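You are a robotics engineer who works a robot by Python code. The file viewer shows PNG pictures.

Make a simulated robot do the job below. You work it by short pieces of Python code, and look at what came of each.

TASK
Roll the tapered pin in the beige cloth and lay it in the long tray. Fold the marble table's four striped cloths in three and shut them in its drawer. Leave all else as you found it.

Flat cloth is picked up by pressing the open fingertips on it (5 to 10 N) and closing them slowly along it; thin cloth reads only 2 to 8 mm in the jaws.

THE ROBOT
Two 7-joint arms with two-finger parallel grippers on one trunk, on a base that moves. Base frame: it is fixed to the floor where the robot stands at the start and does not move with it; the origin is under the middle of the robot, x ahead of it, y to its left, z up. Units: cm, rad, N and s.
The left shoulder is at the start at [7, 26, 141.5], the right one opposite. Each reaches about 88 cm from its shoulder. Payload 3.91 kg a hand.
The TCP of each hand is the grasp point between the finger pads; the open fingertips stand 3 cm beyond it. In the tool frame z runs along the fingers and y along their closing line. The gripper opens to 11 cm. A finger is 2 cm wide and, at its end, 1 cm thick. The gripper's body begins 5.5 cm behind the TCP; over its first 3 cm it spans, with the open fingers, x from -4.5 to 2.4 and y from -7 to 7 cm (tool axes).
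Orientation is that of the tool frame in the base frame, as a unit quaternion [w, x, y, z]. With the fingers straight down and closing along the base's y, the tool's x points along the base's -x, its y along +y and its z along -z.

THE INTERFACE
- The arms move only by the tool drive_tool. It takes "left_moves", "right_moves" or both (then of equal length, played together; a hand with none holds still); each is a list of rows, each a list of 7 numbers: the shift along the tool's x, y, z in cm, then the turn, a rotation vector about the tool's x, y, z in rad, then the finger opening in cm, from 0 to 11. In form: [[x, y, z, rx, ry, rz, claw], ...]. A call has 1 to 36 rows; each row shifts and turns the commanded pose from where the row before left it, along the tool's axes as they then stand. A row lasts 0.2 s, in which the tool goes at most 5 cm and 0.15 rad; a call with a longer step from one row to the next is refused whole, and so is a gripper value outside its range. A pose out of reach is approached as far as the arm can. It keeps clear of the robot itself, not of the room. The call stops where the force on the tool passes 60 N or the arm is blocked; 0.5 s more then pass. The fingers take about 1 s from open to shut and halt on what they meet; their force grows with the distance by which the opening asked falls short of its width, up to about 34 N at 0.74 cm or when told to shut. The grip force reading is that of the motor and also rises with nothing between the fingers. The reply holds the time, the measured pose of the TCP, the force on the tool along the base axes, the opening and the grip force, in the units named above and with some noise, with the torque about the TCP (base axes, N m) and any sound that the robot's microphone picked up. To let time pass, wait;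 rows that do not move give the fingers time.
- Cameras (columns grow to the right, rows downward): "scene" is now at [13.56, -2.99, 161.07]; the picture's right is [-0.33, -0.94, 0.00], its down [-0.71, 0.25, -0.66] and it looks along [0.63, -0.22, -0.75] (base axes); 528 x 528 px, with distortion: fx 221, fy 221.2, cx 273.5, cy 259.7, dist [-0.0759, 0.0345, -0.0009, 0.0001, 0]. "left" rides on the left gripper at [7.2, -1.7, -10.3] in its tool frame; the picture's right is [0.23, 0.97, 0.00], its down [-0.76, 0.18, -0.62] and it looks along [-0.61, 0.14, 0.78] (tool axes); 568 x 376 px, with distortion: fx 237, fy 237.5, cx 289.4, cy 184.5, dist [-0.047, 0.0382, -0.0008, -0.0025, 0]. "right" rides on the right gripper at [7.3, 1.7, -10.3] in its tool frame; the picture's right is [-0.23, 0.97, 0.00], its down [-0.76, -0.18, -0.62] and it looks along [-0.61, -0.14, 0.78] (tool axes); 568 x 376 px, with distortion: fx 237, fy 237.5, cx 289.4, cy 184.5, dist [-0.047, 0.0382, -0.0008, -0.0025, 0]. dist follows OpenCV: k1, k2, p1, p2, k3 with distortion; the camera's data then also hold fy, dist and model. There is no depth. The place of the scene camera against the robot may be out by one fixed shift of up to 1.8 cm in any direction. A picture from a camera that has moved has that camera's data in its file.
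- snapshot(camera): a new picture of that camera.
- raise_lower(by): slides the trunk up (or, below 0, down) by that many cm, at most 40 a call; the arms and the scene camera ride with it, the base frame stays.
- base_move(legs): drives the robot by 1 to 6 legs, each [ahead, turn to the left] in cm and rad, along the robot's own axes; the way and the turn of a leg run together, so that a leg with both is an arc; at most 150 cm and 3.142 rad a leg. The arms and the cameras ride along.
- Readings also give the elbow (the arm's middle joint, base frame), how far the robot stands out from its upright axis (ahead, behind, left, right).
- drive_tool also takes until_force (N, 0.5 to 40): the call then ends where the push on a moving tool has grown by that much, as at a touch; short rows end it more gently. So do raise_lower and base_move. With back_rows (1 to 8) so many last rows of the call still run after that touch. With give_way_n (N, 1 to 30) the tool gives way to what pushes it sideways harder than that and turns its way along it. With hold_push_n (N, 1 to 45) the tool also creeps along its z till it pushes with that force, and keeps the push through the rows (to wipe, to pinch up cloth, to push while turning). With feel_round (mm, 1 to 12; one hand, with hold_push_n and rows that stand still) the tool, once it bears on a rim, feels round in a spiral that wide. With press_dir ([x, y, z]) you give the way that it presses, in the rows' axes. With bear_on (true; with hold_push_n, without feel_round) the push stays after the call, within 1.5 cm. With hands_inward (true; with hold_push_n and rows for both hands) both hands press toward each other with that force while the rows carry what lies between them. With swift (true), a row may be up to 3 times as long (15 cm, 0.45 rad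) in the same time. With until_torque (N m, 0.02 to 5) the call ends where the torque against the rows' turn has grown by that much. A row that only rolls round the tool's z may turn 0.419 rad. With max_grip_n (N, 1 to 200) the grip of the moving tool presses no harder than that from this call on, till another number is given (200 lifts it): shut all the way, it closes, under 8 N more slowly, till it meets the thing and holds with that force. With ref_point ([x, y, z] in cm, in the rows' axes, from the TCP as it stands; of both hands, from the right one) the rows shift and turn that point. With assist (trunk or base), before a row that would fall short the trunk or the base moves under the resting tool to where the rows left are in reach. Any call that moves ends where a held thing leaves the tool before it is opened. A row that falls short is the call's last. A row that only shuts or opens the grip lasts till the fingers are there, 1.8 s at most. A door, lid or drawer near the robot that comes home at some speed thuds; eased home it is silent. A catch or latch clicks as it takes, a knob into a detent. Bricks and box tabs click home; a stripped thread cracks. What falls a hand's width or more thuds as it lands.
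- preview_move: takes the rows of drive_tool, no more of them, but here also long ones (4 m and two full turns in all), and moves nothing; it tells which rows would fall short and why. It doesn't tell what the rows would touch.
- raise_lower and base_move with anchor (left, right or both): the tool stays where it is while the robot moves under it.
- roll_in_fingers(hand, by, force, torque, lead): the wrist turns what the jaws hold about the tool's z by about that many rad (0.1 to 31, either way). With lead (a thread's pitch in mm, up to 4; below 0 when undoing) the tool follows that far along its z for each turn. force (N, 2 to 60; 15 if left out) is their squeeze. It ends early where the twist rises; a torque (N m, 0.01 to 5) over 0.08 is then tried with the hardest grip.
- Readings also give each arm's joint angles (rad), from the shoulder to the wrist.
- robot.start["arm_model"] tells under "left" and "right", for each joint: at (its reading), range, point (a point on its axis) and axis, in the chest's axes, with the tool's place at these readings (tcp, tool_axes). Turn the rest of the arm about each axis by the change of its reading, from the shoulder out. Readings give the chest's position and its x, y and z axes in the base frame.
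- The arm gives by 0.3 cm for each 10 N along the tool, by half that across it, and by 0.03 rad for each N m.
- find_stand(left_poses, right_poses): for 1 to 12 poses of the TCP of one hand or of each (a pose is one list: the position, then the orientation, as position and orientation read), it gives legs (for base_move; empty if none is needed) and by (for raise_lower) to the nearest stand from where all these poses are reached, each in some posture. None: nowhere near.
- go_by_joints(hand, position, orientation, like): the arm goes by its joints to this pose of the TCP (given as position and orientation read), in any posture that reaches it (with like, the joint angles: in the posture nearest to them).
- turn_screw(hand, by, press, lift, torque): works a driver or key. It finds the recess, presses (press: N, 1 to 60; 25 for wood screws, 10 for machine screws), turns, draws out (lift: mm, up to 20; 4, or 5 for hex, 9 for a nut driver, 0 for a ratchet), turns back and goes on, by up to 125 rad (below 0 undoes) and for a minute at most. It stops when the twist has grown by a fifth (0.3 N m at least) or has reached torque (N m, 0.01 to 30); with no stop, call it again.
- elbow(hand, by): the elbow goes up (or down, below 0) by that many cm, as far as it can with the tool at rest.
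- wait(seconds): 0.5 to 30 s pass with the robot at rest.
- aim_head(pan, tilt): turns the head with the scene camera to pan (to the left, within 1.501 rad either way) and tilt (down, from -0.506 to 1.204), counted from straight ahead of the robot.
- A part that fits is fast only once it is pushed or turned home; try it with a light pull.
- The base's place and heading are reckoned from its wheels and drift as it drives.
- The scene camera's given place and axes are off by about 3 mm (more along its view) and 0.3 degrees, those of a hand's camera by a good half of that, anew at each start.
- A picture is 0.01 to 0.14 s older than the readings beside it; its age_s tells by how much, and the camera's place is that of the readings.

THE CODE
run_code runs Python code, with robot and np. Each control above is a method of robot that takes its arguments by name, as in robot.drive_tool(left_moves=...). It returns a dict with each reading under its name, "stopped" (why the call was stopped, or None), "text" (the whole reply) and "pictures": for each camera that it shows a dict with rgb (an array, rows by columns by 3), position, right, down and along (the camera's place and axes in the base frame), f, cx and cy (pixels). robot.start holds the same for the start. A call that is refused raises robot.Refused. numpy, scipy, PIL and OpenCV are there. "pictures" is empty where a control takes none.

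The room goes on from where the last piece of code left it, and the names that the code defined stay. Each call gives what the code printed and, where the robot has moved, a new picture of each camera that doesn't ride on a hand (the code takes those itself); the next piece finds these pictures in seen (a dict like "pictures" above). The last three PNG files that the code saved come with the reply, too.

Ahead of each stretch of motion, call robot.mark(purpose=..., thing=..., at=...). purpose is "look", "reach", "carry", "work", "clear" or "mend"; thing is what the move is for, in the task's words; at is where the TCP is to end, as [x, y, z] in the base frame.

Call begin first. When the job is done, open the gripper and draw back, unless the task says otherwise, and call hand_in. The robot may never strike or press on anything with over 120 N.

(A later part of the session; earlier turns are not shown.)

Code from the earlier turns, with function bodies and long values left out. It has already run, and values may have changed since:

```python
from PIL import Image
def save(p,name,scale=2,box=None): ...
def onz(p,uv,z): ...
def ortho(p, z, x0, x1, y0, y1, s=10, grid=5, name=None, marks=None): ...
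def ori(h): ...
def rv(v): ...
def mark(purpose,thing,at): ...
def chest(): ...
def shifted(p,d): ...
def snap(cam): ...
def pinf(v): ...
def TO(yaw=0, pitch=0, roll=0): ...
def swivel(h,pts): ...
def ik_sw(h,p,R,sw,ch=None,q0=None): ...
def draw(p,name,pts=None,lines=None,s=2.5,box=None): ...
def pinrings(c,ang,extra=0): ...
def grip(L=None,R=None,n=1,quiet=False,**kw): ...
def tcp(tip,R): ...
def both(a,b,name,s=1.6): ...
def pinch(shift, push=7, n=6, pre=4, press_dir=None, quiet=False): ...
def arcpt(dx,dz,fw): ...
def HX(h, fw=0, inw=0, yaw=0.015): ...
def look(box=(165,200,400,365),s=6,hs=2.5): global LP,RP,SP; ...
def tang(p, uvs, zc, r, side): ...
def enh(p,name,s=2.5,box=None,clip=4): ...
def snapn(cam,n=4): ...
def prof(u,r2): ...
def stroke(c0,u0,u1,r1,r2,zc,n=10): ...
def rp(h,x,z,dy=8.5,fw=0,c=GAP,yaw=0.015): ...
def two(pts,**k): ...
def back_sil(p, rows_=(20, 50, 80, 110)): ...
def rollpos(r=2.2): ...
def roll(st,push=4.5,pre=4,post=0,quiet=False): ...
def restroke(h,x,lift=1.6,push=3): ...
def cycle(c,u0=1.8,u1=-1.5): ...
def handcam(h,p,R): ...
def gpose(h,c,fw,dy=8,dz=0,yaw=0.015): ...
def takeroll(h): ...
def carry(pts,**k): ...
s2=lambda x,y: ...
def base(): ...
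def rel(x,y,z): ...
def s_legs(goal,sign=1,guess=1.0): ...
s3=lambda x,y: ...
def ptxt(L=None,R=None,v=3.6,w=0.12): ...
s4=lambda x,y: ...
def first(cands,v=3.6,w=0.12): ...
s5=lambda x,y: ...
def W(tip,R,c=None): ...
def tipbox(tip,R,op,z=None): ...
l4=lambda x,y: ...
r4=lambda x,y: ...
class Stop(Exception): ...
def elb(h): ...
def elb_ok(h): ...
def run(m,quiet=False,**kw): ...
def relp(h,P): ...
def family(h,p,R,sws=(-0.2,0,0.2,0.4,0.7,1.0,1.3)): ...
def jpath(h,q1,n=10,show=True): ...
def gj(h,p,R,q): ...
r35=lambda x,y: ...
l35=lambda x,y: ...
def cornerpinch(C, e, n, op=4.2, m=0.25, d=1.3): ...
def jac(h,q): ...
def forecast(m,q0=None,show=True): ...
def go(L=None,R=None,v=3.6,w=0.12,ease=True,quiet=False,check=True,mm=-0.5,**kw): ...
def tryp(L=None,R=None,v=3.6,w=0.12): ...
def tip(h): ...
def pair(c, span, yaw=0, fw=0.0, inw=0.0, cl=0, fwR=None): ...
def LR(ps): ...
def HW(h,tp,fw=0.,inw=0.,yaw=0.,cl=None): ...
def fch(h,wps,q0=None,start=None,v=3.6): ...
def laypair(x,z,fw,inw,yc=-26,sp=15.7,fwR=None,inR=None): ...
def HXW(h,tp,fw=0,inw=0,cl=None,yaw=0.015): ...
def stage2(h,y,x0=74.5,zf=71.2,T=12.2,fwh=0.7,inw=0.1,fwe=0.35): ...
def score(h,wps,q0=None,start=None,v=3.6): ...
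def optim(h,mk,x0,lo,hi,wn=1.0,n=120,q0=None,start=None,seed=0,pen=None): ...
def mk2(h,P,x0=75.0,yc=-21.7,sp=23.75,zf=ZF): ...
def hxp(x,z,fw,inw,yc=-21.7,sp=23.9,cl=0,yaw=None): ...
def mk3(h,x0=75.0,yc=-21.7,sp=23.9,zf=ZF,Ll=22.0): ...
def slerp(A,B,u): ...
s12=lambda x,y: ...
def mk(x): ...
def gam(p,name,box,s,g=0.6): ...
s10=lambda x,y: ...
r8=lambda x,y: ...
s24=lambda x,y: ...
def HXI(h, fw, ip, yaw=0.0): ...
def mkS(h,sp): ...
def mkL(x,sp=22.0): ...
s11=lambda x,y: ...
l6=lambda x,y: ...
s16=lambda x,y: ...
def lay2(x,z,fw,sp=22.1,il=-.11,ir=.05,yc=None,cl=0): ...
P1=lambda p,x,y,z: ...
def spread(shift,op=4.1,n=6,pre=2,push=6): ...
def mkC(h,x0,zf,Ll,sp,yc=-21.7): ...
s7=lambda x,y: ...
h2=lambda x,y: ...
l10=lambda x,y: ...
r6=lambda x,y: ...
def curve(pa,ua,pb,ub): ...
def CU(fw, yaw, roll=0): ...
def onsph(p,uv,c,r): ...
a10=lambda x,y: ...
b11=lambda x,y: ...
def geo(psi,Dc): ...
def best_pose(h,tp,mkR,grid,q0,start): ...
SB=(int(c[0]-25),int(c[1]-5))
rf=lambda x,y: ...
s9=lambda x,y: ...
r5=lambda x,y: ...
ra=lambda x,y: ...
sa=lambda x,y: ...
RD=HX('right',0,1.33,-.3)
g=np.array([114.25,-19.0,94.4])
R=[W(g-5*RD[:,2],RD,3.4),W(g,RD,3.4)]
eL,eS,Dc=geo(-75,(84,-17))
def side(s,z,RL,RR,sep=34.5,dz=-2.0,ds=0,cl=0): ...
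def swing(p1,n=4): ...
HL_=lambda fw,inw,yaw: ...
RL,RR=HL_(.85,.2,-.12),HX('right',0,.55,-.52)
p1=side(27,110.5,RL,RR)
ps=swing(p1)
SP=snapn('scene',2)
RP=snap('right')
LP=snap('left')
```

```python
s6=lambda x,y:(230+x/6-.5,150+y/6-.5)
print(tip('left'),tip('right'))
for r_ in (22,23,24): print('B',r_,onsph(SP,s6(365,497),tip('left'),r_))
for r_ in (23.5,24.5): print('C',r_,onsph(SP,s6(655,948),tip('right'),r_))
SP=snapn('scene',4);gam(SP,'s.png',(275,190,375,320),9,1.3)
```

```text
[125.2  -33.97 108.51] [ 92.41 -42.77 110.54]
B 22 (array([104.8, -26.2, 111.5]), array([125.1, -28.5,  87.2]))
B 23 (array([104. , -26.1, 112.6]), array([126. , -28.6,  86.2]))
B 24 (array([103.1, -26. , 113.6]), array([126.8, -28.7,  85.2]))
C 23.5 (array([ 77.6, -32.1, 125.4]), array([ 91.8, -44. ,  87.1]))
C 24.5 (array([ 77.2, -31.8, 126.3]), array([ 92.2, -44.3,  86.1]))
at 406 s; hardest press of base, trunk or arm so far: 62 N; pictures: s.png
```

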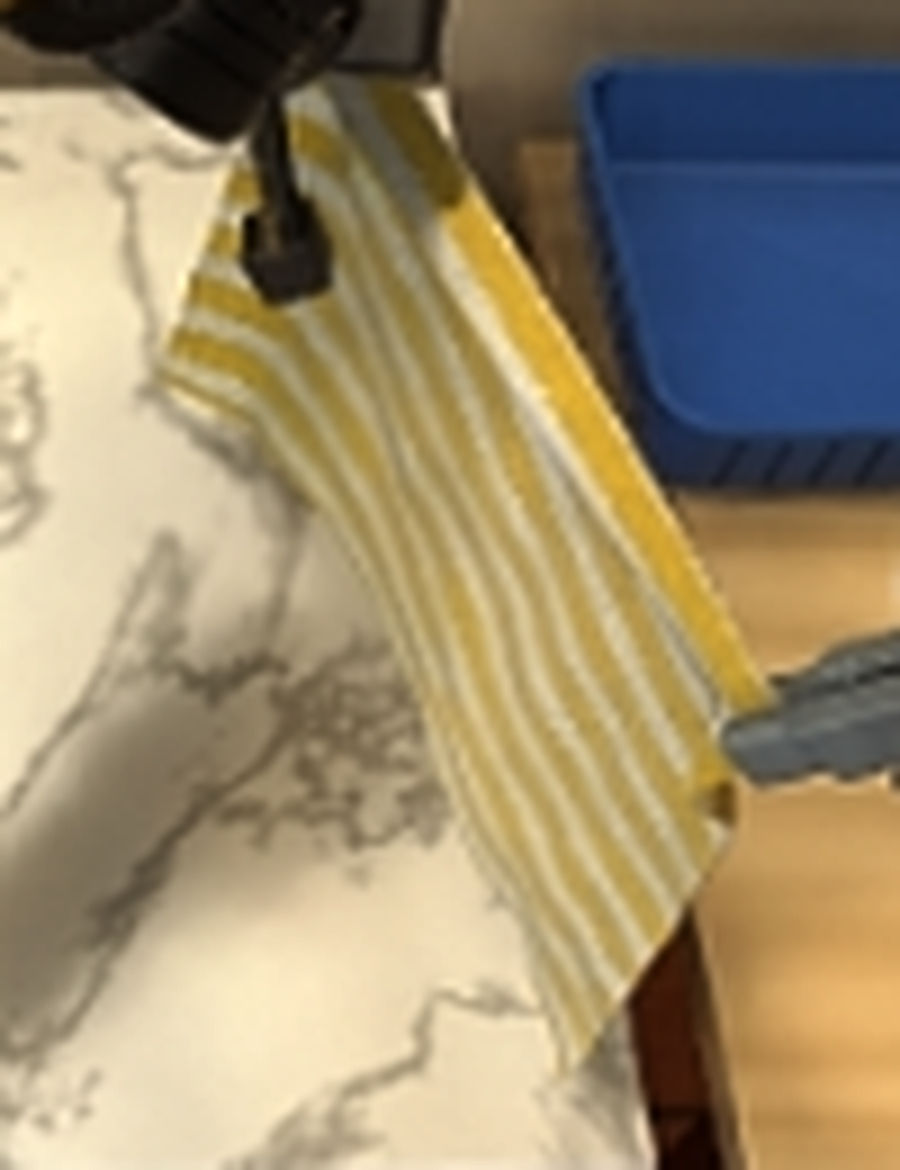

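```python
ps=[side(26.5,107,RL,RR,sep=33.6),side(22.5,105.0,RL,RR,sep=33.6),side(18,102.8,RL,RR,sep=33.6),side(14.5,99.8,RL,RR,sep=33.6,dz=-1.8,ds=.3)]
mark('work','yellow striped cloth',ps[-1][1][0])
r=go(**LR(ps),v=[1.8,1.8,2,2.2])
SP=snapn('scene',2);RP=snap('right');LP=snap('left')
gam(SP,'s.png',(245,190,375,320),8,1.2);save(RP,'r.png',2)
```

```text
t 408.3 stopped=None
 l p=[119.41, -21.37, 99.84] F=[-4.9, -1.0, 0.7] open=0.23 g=34.4 elb=[93.5, 7.2, 128.4] j=[1.248, 0.162, -1.916, 1.236, -0.278, -0.639, 2.094]
 r p=[88.02, -32.05, 102.36] F=[6.2, 1.4, -0.8] open=0.20 g=33.5 elb=[91.0, -65.5, 134.2] j=[1.407, 0.545, -2.161, 2.288, -0.485, -0.77, 1.785]
  >> left joints allow a turn about the tool's z of: [5.76, -2.793] | right joints allow a turn about the tool's z of: [1.222, -4.712] | hardest press of base, trunk or arm so far: 62 N | stops so far: 2
at 409 s; hardest press of base, trunk or arm so far: 62 N; pictures: scene, s.png, r.png
```

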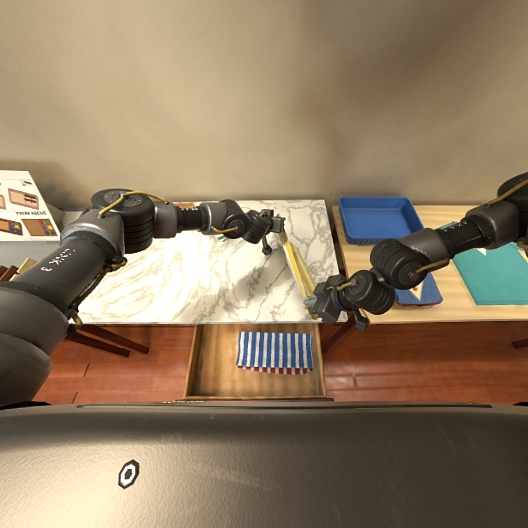

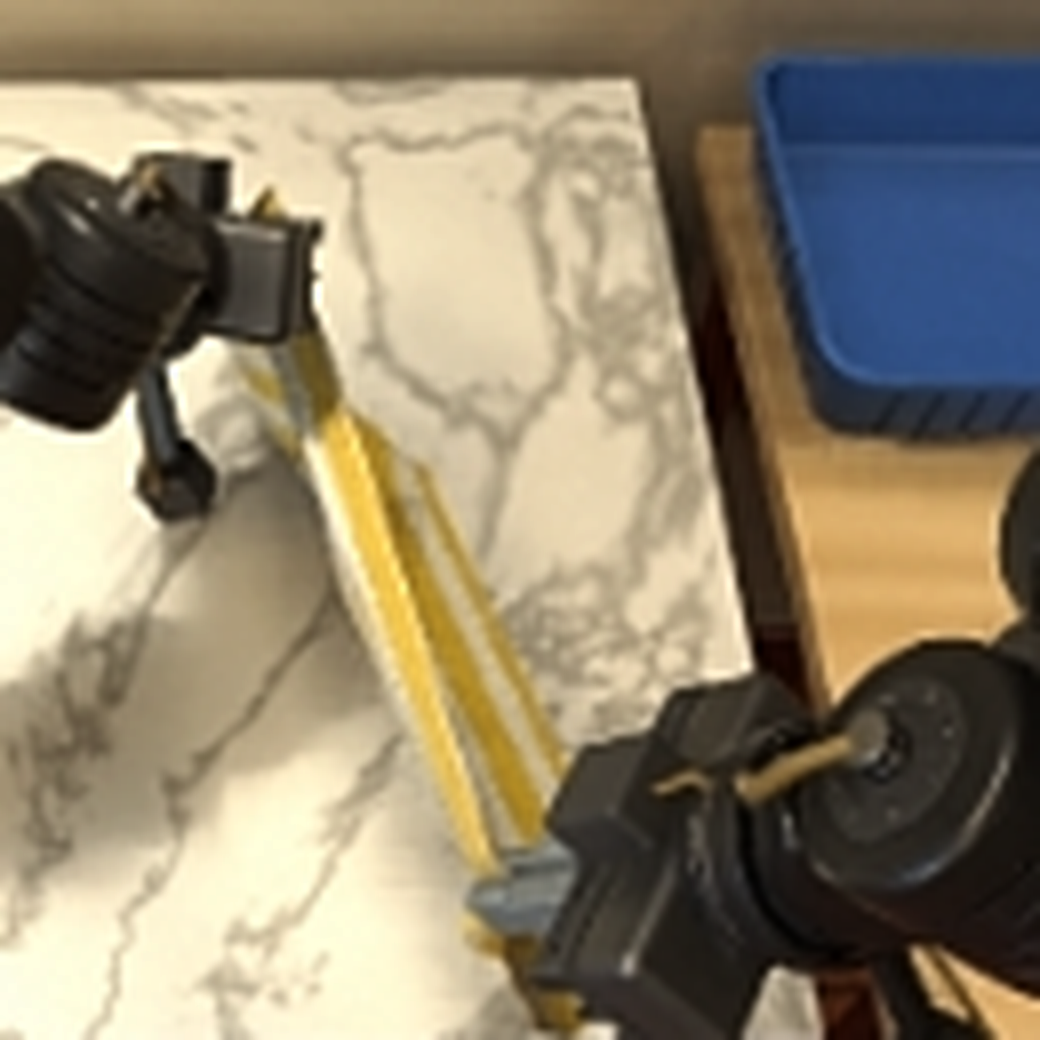

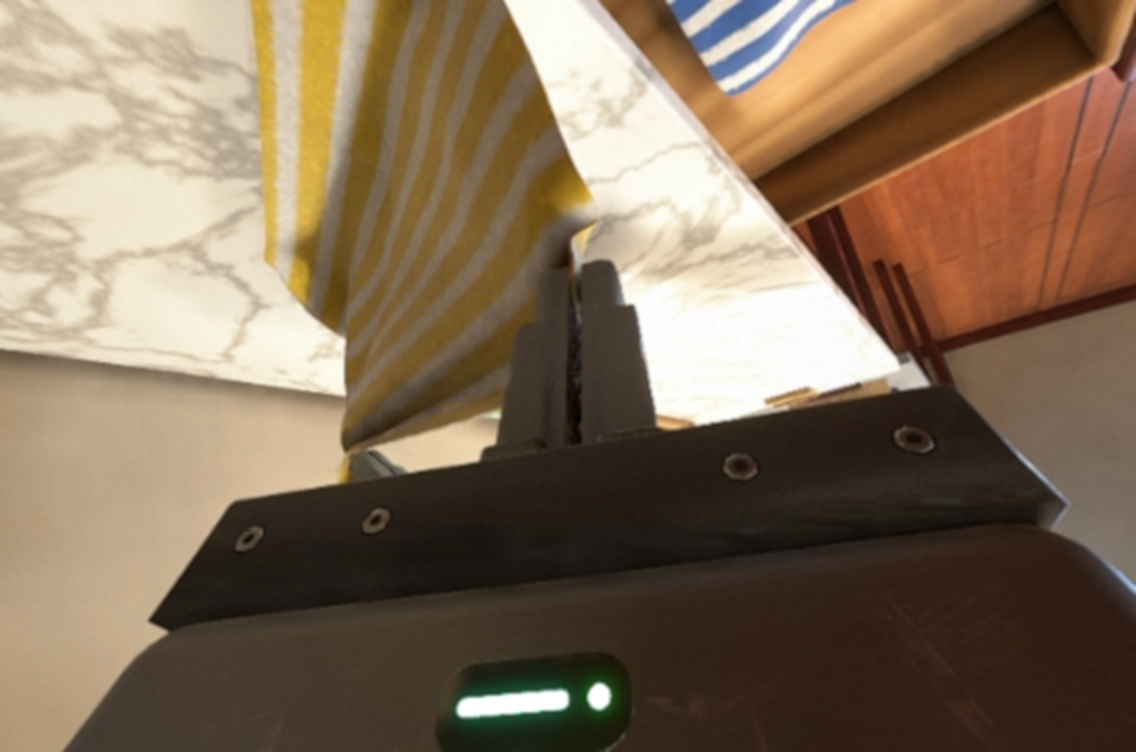

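```python
ps=[side(7.5,92.8,RL,RR,sep=33.0,dz=-1.2,ds=.8),side(0,85.2,RL,RR,sep=33.0,dz=-.5,ds=1.7)]
ps=[tuple((w[0]+[dx,0,0],w[1],w[2]) for w in p) for p,dx in zip(ps,(.5,1.2))]
f=tryp(**LR(ps));print(f['right']['W'][-1])
mark('work','yellow striped cloth',ps[-1][1][0])
r=go(**LR(ps),v=2.3)
SP=snapn('scene',2);RP=snap('right');LP=snap('left')
gam(SP,'s.png',(215,200,365,340),7,1.1);save(RP,'r.png',2);save(LP,'l.png',2)
```

```text
8 every row is in reach
  fc left margin 13.3 at [ 42.32  30.33 128.04] end [ 38.23  35.13 121.63] q [ 1.05  0.3  -2.12  1.07  0.12 -0.45  1.95] err 0.01
  fc right margin 11.5 at [ 38.61  28.53 120.62] end [ 38.61  28.53 120.62] q [ 1.03  0.15 -2.16  1.76 -0.28 -0.81  1.62] err 0.01
[ 80.68 -26.65 103.95]
t 411.5 stopped=None
 l p=[116.65, -8.85, 86.66] F=[-0.9, -0.5, 0.1] open=0.23 g=33.8 elb=[89.0, 12.7, 121.4] j=[1.038, 0.302, -2.103, 1.066, 0.122, -0.452, 1.934]
 r p=[85.42, -17.91, 87.76] F=[2.0, 0.1, 0.1] open=0.20 g=33.5 elb=[89.7, -51.0, 120.6] j=[1.033, 0.145, -2.164, 1.763, -0.283, -0.81, 1.621]
  >> left joints allow a turn about the tool's z of: [5.236, -3.142] | right joints allow a turn about the tool's z of: [3.316, -4.887] | hardest press of base, trunk or arm so far: 62 N | stops so far: 2
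at 411 s; hardest press of base, trunk or arm so far: 62 N; pictures: scene, s.png, r.png, l.png
```

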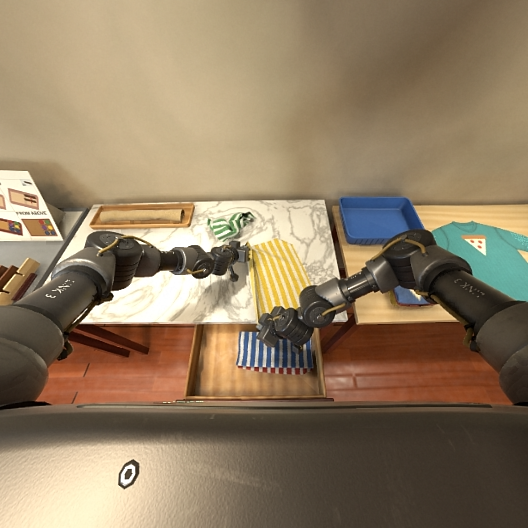

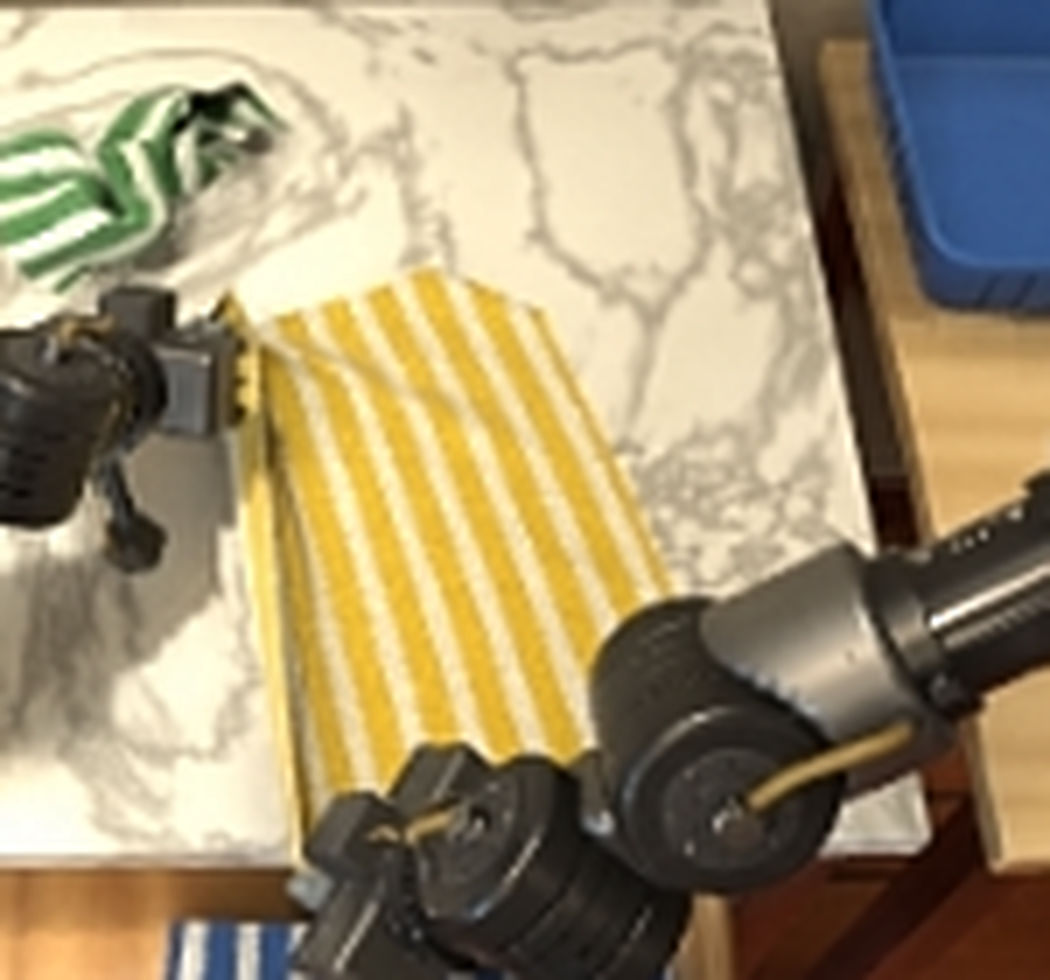

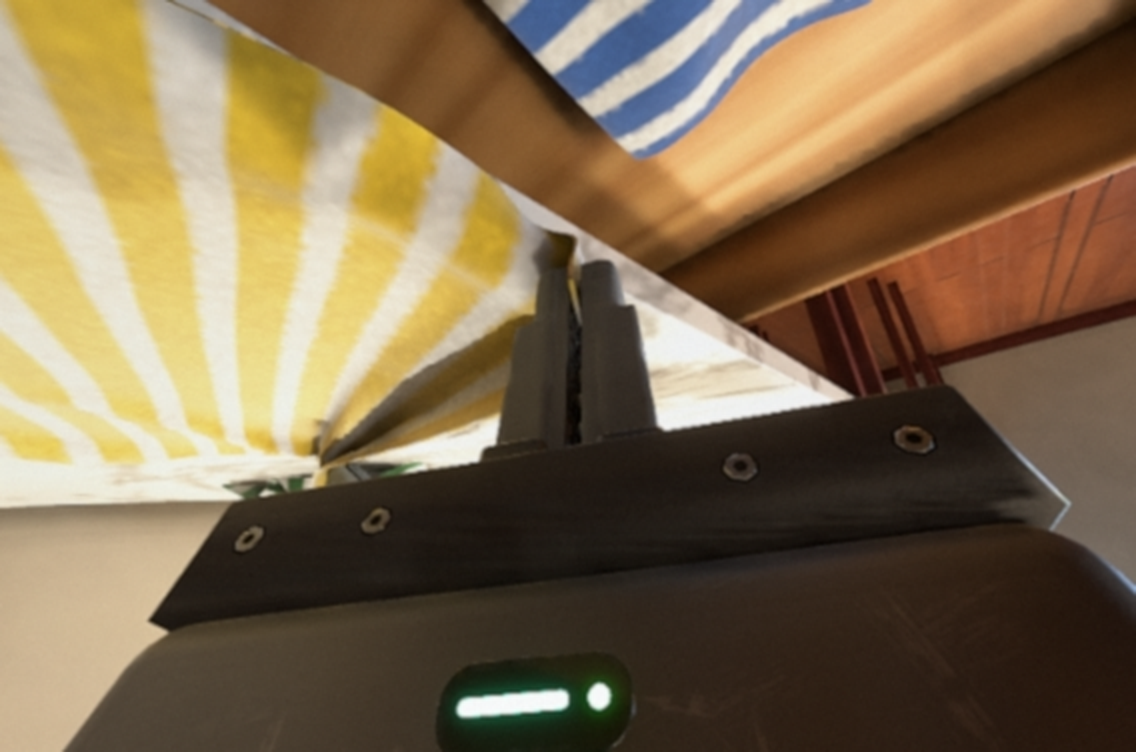

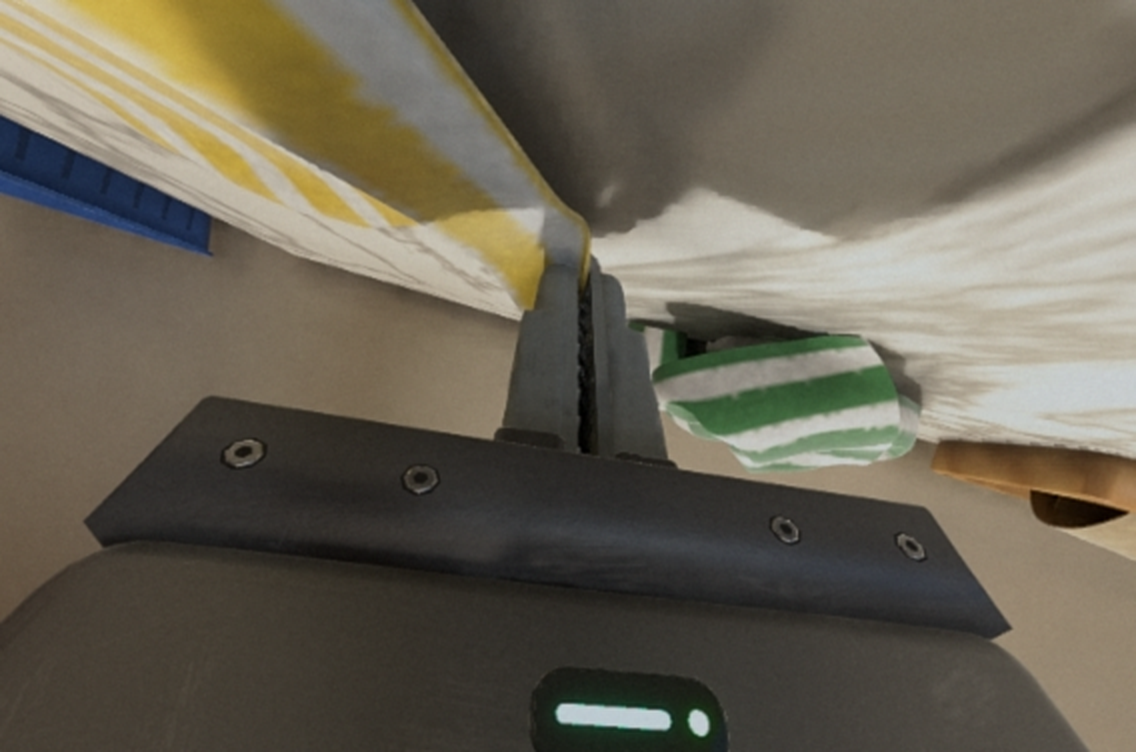

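```python
yw=0.26
tl,tr=tip('left'),tip('right');OL,OR=ori('left'),ori('right')
VL,VR=HX('left',0,0,yw),HX('right',0,0,yw)
L=[W(tl+[0,.6,0],OL,2.6),W(tl-3.5*OL[:,2]+[0,2.2,2.0],OL,3.4),W([106,-7.5,91],slerp(OL,VL,.55),4.1),W([96.8,-11.5,88.5],VL,4.1)]
R=[W(tr+[0,.6,0],OR,2.6),W(tr+[-.5,.8,4.2],OR,3.4),W([93,-27,91.5],slerp(OR,VR,.55),4.1),W([103,-35,88.5],VR,4.1)]
f=tryp(L=L,R=R,v=[.4,2,3.2,3.2])
if max(f['left']['err'],f['right']['err'])<.2:
    mark('clear','yellow striped cloth',L[1][0])
    r=go(L=L[:2],R=R[:2],v=[.4,2],quiet=True)
    mark('reach','yellow striped cloth',L[-1][0])
    r=go(L=L[2:],R=R[2:],v=3.2,w=.135)
    SP=snapn('scene',3);RP=snapn('right',3);LP=snapn('left',3)
    ortho(SP,82.5,80,132,-48,2,s=18,name='o.png');save(RP,'r.png',2);save(LP,'l.png',2)
```

```text
18 every row is in reach
  fc left margin 10.5 at [ 44.37  27.48 134.79] end [ 44.37  27.48 134.79] q [ 1.45  0.08 -2.34  1.58 -0.79 -0.12  1.75] err 0.01
  fc right margin 10.4 at [ 40.43  27.44 123.56] end [ 44.15  27.98 134.04] q [ 1.43  0.13 -2.29  1.36 -0.82  0.    1.03] err 0.00
t 416.7 stopped=None
 l p=[96.76, -11.39, 91.35] F=[0.0, -0.1, -0.1] open=3.94 g=0.2 elb=[94.6, 7.3, 132.1] j=[1.368, 0.154, -2.175, 1.56, -0.929, -0.199, 1.662]
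 r p=[102.9, -34.96, 91.46] F=[0.3, 0.1, 0.1] open=3.97 g=0.1 elb=[94.8, -51.7, 132.6] j=[1.381, 0.164, -2.178, 1.347, -0.906, -0.051, 0.967]
  >> left joints allow a turn about the tool's z of: [4.887, -1.571] | right joints allow a turn about the tool's z of: [2.443, -4.189] | hardest press of base, trunk or arm so far: 62 N | stops so far: 2
at 417 s; hardest press of base, trunk or arm so far: 62 N; pictures: scene, o.png, r.png, l.png
```

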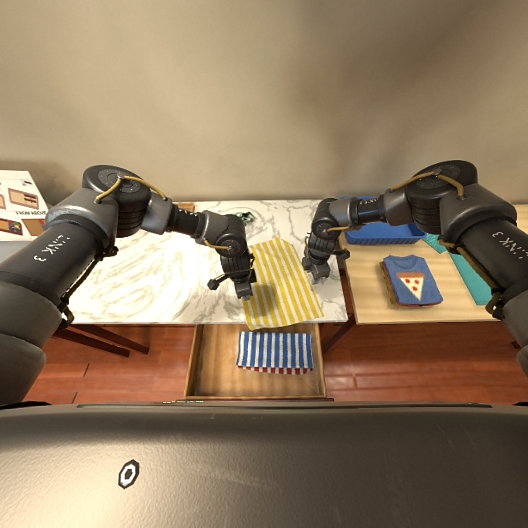

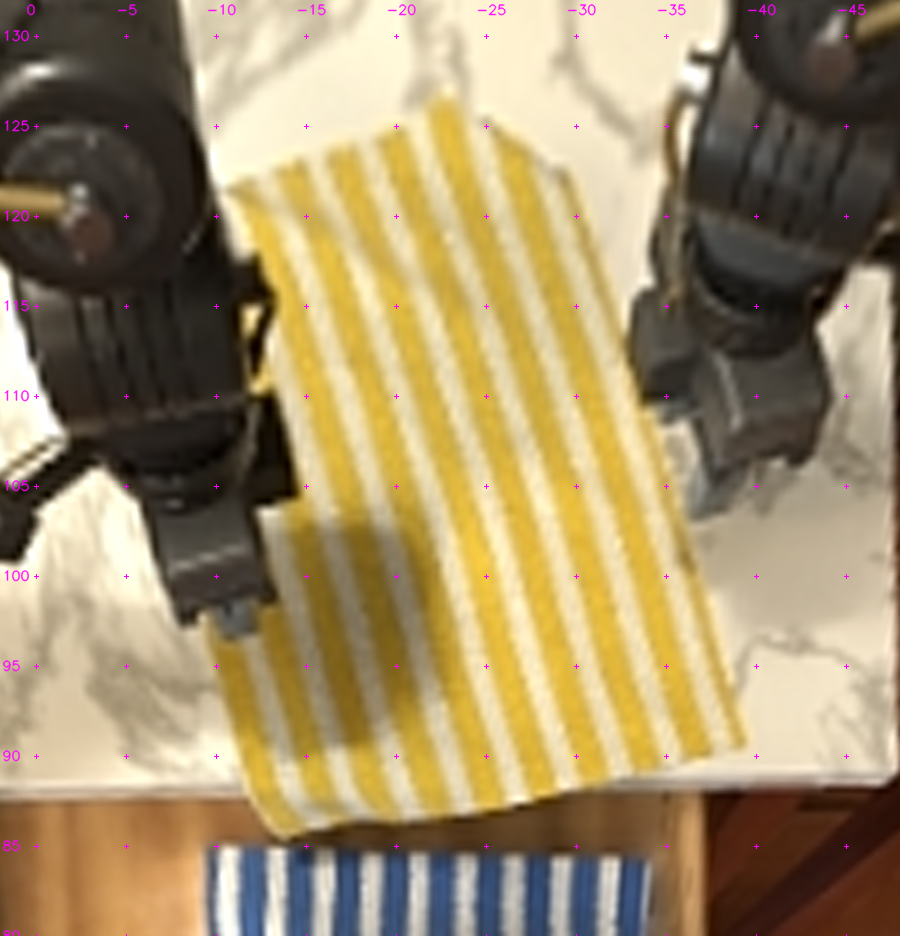

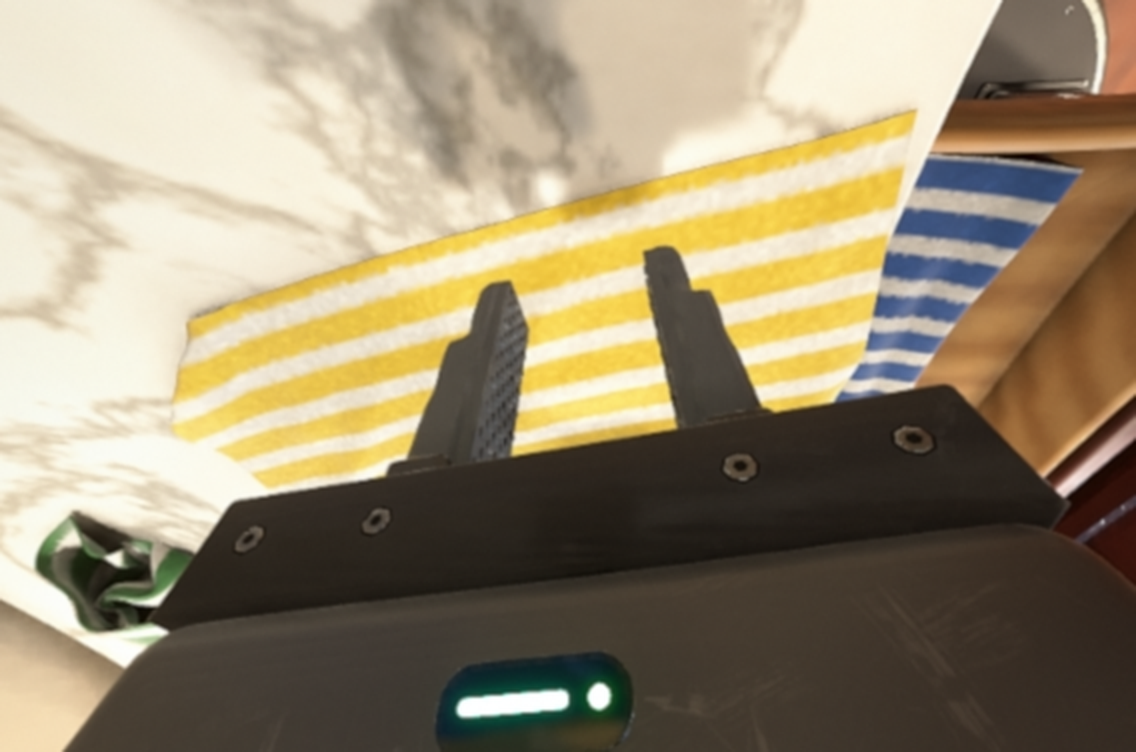

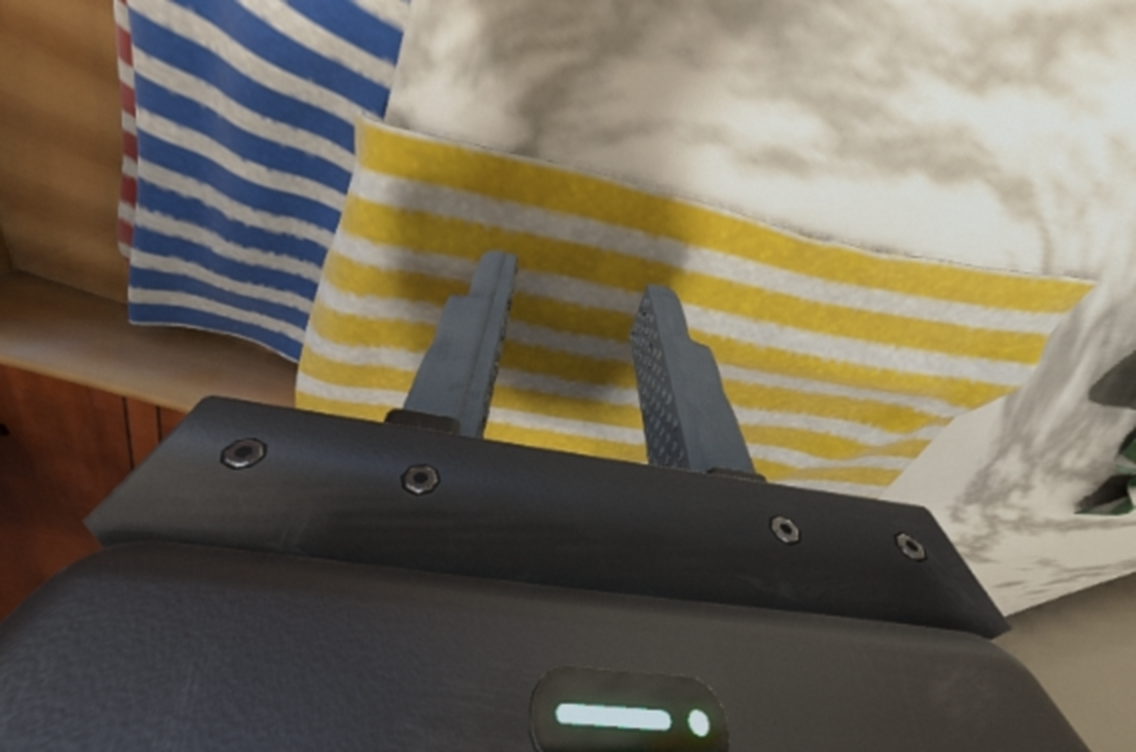

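```python
ortho(LP,82.45,80,126,-26,2,s=22,grid=2,name='ol.png');ortho(RP,82.45,84,130,-44,-16,s=22,grid=2,name='or.png')
print('A',onz(LP,[h2(1097,283)],82.45),'D',onz(LP,[h2(358,113)],82.0),onz(LP,[h2(358,113)],80.5))
print('C',onz(RP,[h2(916,110)],82.45),'ear',onz(RP,[h2(188,322),h2(172,432)],82.8))
```

```text
A [[119.37  -2.85  82.45]] D [[ 87.73 -11.8   82.  ]] [[ 87.31 -12.33  80.5 ]]
C [[ 90.71 -39.4   82.45]] ear [[121.63 -29.41  82.8 ]
 [126.31 -21.66  82.8 ]]
at 417 s; hardest press of base, trunk or arm so far: 62 N; pictures: ol.png, or.png
```

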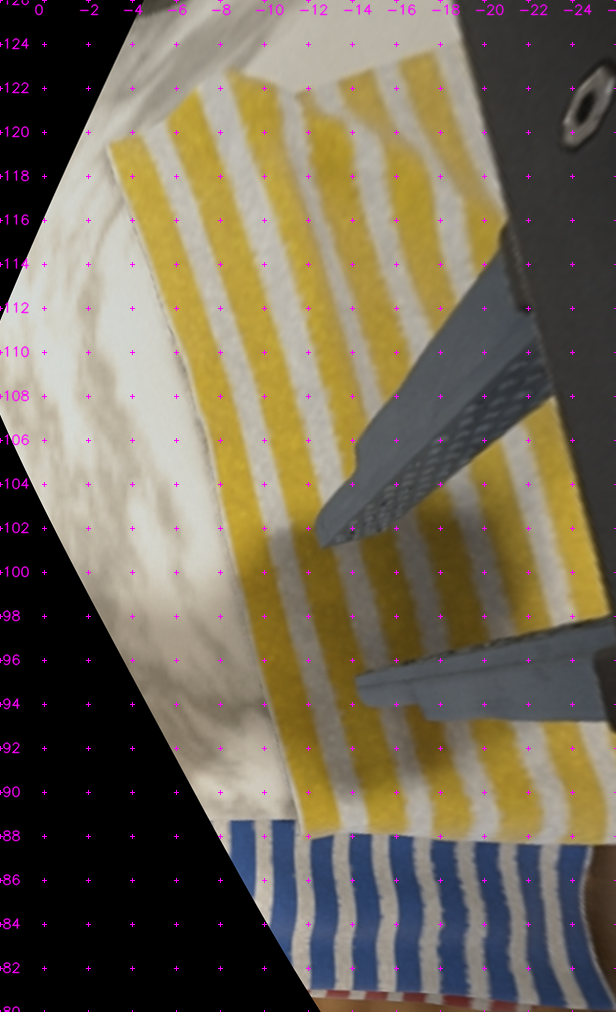

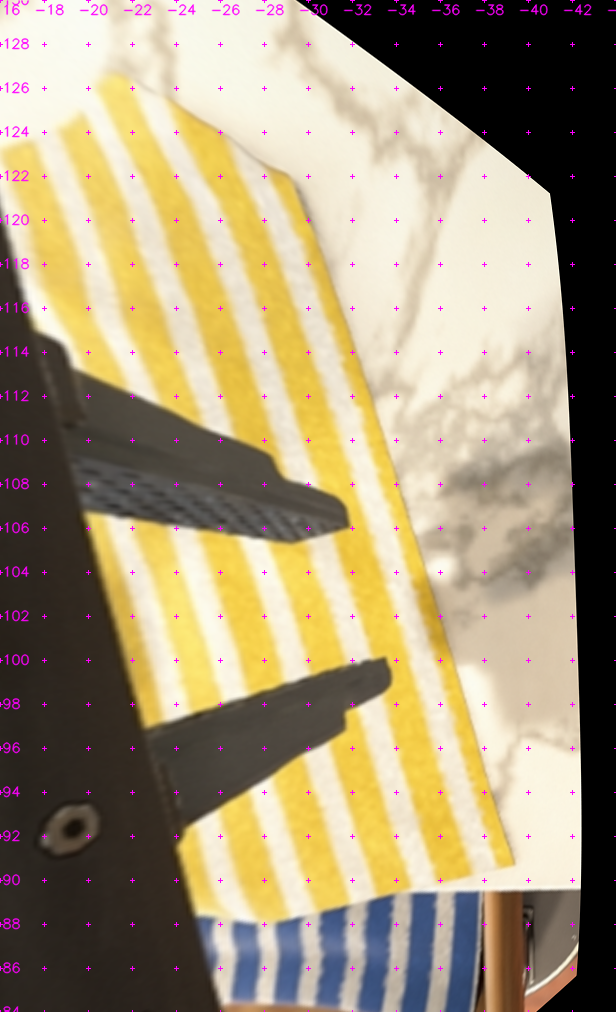

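```python
yw=0.295;uu=np.array([np.cos(yw),np.sin(yw),0])
VL,VR=HX('left',0,0,yw),HX('right',0,0,yw)
PL=np.array([95.2,-11.3,82.45]);PR=np.array([102.3,-34.25,82.45])
L=[W(PL+[0,0,2],VL,4.1),W(PL,VL,4.1)];R=[W(PR+[0,0,2],VR,4.1),W(PR,VR,4.1)]
f=tryp(L=L+[W(PL+uu-[0,0,.3],VL,0)],R=R+[W(PR+uu-[0,0,.3],VR,0)])
mark('reach','yellow striped cloth',L[-1][0])
r=go(L=L,R=R,v=[2.2,1.2])
SP=snapn('scene',2);RP=snapn('right',2);LP=snapn('left',2)
save(RP,'r.png',2);save(LP,'l.png',2)
```

```text
5 every row is in reach
  fc left margin 11.7 at [ 42.24  28.65 127.47] end [ 42.24  28.65 127.47] q [ 1.24  0.12 -2.22  1.39 -0.84 -0.21  1.59] err 0.00
  fc right margin 8.7 at [ 42.39  25.68 127.71] end [ 42.39  25.68 127.71] q [ 1.25  0.07 -2.24  1.1  -0.82 -0.01  0.85] err 0.00
t 418.4 stopped=None
 l p=[95.2, -11.32, 85.43] F=[0.1, 0.0, 0.0] open=3.94 g=0.0 elb=[92.8, 6.8, 126.7] j=[1.216, 0.143, -2.15, 1.421, -0.906, -0.257, 1.583]
 r p=[102.27, -34.23, 85.46] F=[0.3, 0.0, 0.3] open=3.97 g=0.0 elb=[93.3, -49.6, 127.3] j=[1.237, 0.108, -2.164, 1.154, -0.874, -0.072, 0.829]
  >> left joints allow a turn about the tool's z of: [4.712, -1.745] | right joints allow a turn about the tool's z of: [5.061, -4.014] | hardest press of base, trunk or arm so far: 62 N | stops so far: 2
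at 418 s; hardest press of base, trunk or arm so far: 62 N; pictures: scene, r.png, l.png
```

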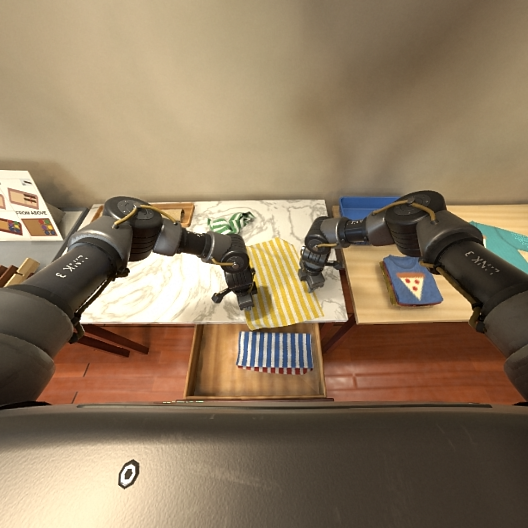

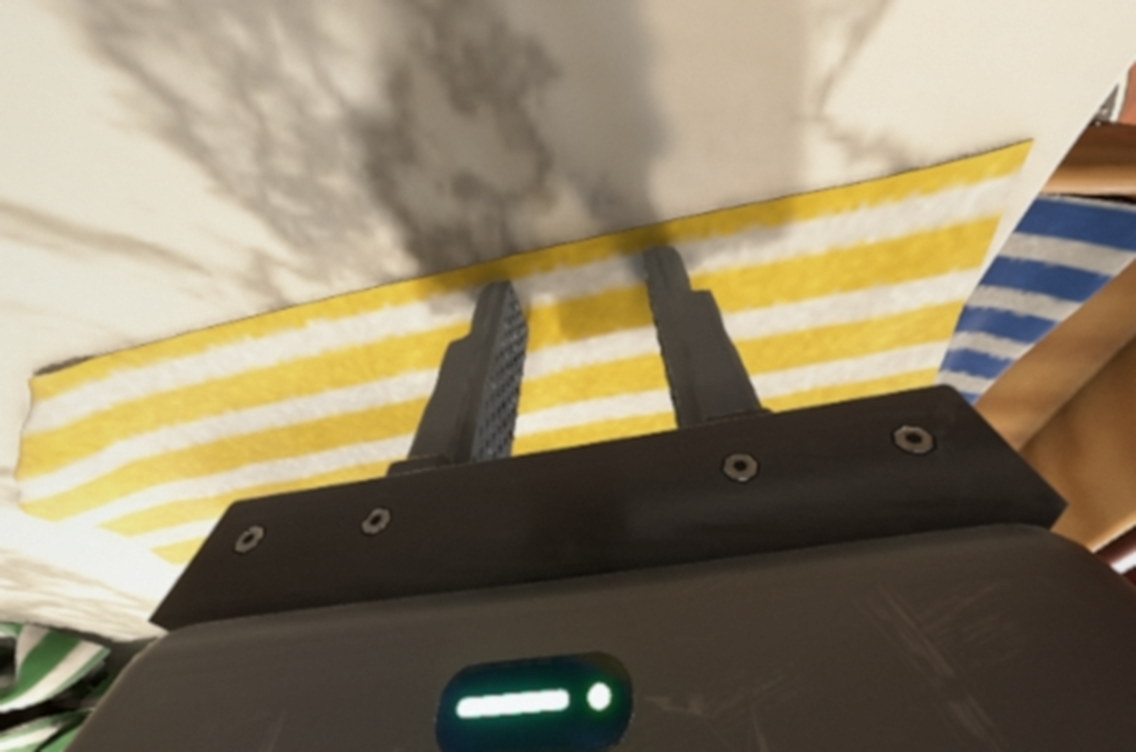

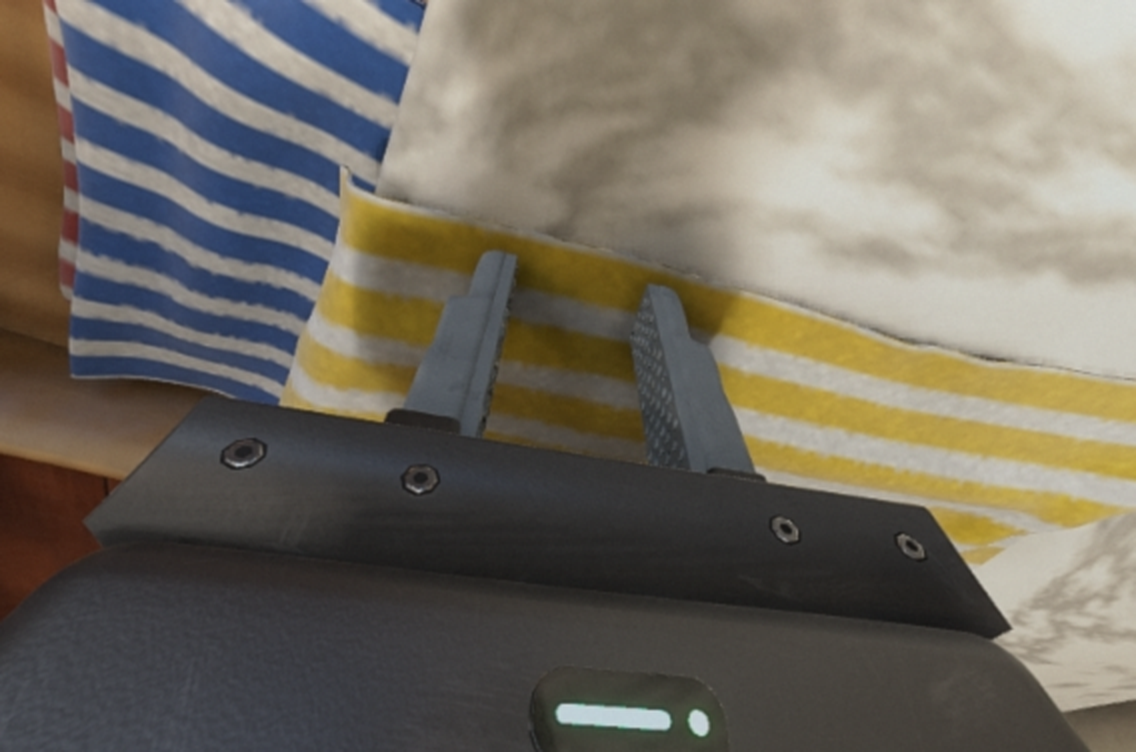

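```python
r=pinch({'left':uu,'right':uu},n=7,pre=3)
RP=snapn('right',2);LP=snapn('left',2)
save(RP,'r.png',2);save(LP,'l.png',2);print(np.linalg.norm(tip('left')-tip('right')))
```

```text
t 420.9 stopped=None
 l p=[96.01, -11.19, 85.15] F=[-1.9, -0.8, 8.7] open=0.23 g=33.9 elb=[92.8, 6.6, 126.5] j=[1.211, 0.138, -2.149, 1.379, -0.897, -0.237, 1.552]
 r p=[103.13, -34.05, 85.16] F=[-0.4, -0.2, 3.9] open=0.23 g=33.9 elb=[93.2, -48.7, 126.9] j=[1.227, 0.087, -2.166, 1.087, -0.871, -0.044, 0.799]
  >> left joints allow a turn about the tool's z of: [4.712, -1.92] | right joints allow a turn about the tool's z of: [5.061, -4.014] | hardest press of base, trunk or arm so far: 62 N | stops so far: 2
23.964738467721677
at 421 s; hardest press of base, trunk or arm so far: 62 N; pictures: scene, r.png, l.png
```

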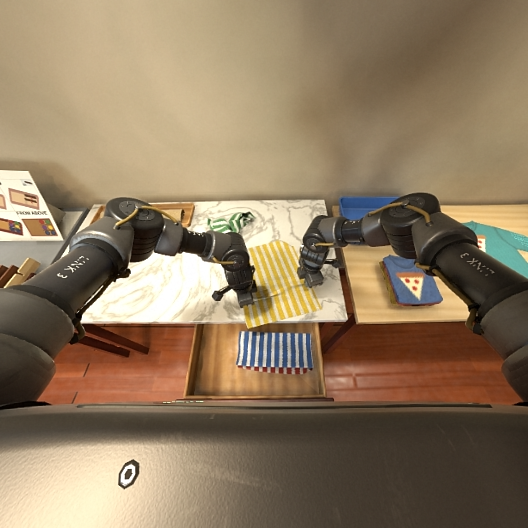

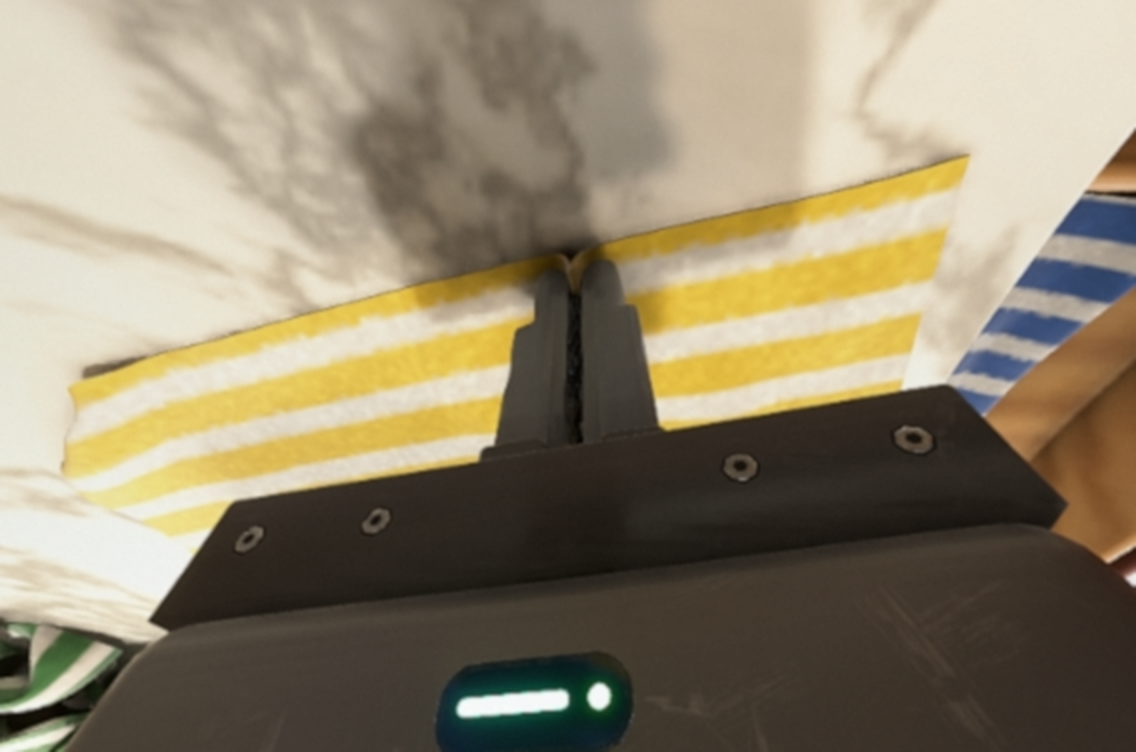

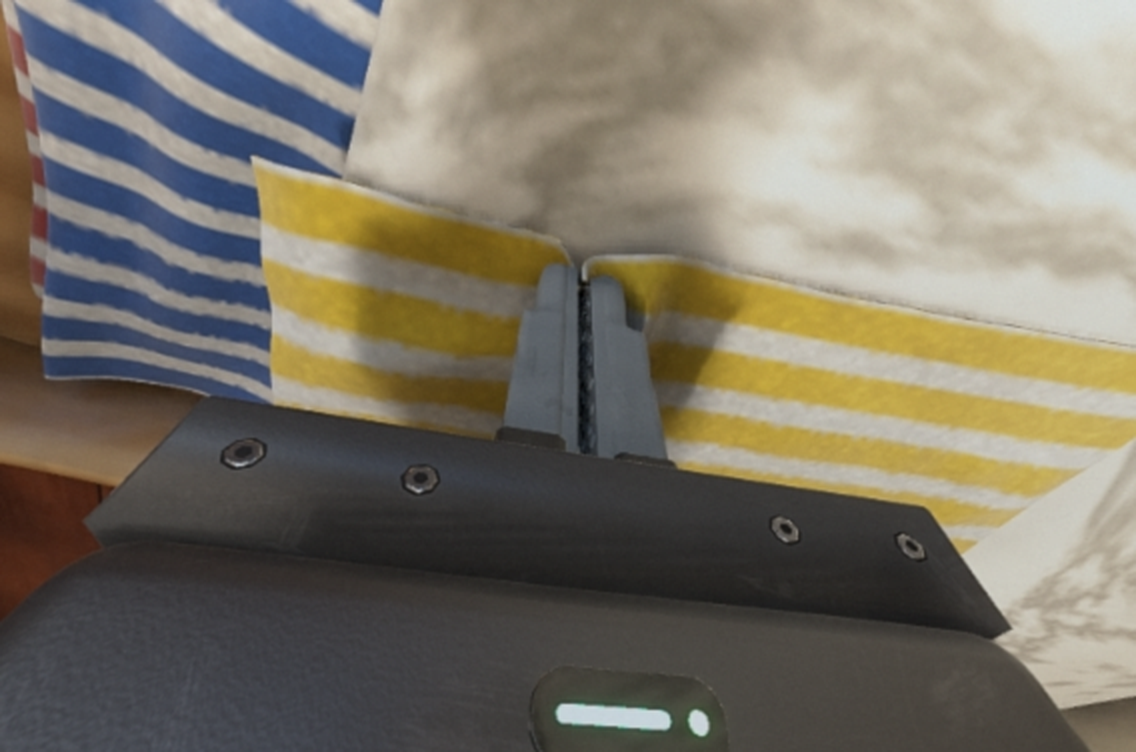

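```python
sp=24.15;zf=73.7
def off(p,d): return tuple((w[0]+d,w[1],w[2]) for w in p)
tl,tr=tip('left'),tip('right');mid=(tl+tr)/2
lift=[hxp(mid[0],88.5,.15,0,yc=mid[1],sp=24.05,yaw=.28),hxp(99,98,.33,.03,yc=-22.1,sp=sp,yaw=.14),hxp(98.5,107.6,.42,.08,sp=sp,yaw=0)]
f=tryp(**LR(lift),v=3)
def place(x0,zf,sp,a=(.3,.11,.25,.09,.25,.03)):
    return [hxp(x0+3,zf+27,a[0],a[1],sp=sp,yaw=0),hxp(x0-1,zf+23.3,a[2],a[3],sp=sp,yaw=0),hxp(x0+3.3,zf+20.9,a[4],a[5],sp=sp,yaw=0),hxp(x0+7,zf+17.1,.28,0,sp=sp,yaw=0),hxp(x0+11.9,zf+12,.3,0,sp=sp,yaw=0),
            hxp(x0+11.4,zf+11,.3,0,sp=sp,yaw=0),hxp(x0+6.2,zf+6.1,.28,0,sp=sp,yaw=0),hxp(x0+1,zf+.9,.22,0,sp=sp,yaw=0)]
for i,h in enumerate(('left','right')):
  for a in ((.3,.11,.25,.09,.25,.03),(.25,.15,.2,.15,.2,.08),(.2,.1,.15,.1,.2,.05)):
    pl_=[off(p,np.array([12.,0,0]))[i] for p in place(74.3,zf,sp,a)]
    g_=fch(h,pl_,q0=f[h]['Q'][-1],start={h:lift[-1][i]});print(h,a,'err %.2f marg %.1f'%(g_['err'],g_['marg']),g_['Q'].min(0).round(2),g_['Q'].max(0).round(2))
```

```text
11 every row is in reach
  fc left margin 12.4 at [ 41.94  29.45 127.34] end [ 43.61  34.9  145.29] q [ 1.71  0.3  -2.04  2.21 -1.18 -0.56  1.84] err 0.00
  fc right margin 10.4 at [ 42.24  27.45 127.94] end [ 43.79  33.53 144.3 ] q [ 1.68  0.29 -1.99  2.2  -1.24 -0.56  1.87] err 0.01
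left (0.3, 0.11, 0.25, 0.09, 0.25, 0.03) err 0.01 marg 13.4 [ 1.01  0.16 -2.31  1.53 -1.21 -0.77  1.31] [ 1.7   0.29 -2.05  2.33 -0.64 -0.58  2.1 ]
left (0.25, 0.15, 0.2, 0.15, 0.2, 0.08) err 0.01 marg 13.6 [ 1.    0.17 -2.3   1.53 -1.17 -0.74  1.29] [ 1.69  0.32 -2.05  2.32 -0.65 -0.57  1.9 ]
left (0.2, 0.1, 0.15, 0.1, 0.2, 0.05) err 0.01 marg 13.4 [ 1.01  0.16 -2.31  1.53 -1.18 -0.74  1.3 ] [ 1.7   0.29 -2.05  2.29 -0.65 -0.56  1.94]
right (0.3, 0.11, 0.25, 0.09, 0.25, 0.03) err 0.01 marg 12.1 [ 0.99  0.16 -2.27  1.52 -1.27 -0.76  1.3 ] [ 1.66  0.28 -2.    2.32 -0.67 -0.58  2.13]
right (0.25, 0.15, 0.2, 0.15, 0.2, 0.08) err 0.01 marg 12.6 [ 0.99  0.17 -2.26  1.52 -1.23 -0.75  1.28] [ 1.66  0.31 -2.    2.31 -0.68 -0.57  1.94]
right (0.2, 0.1, 0.15, 0.1, 0.2, 0.05) err 0.01 marg 12.4 [ 0.99  0.17 -2.27  1.52 -1.24 -0.75  1.29] [ 1.67  0.28 -2.    2.28 -0.67 -0.55  1.96]
at 421 s; hardest press of base, trunk or arm so far: 62 N; pictures: scene
```

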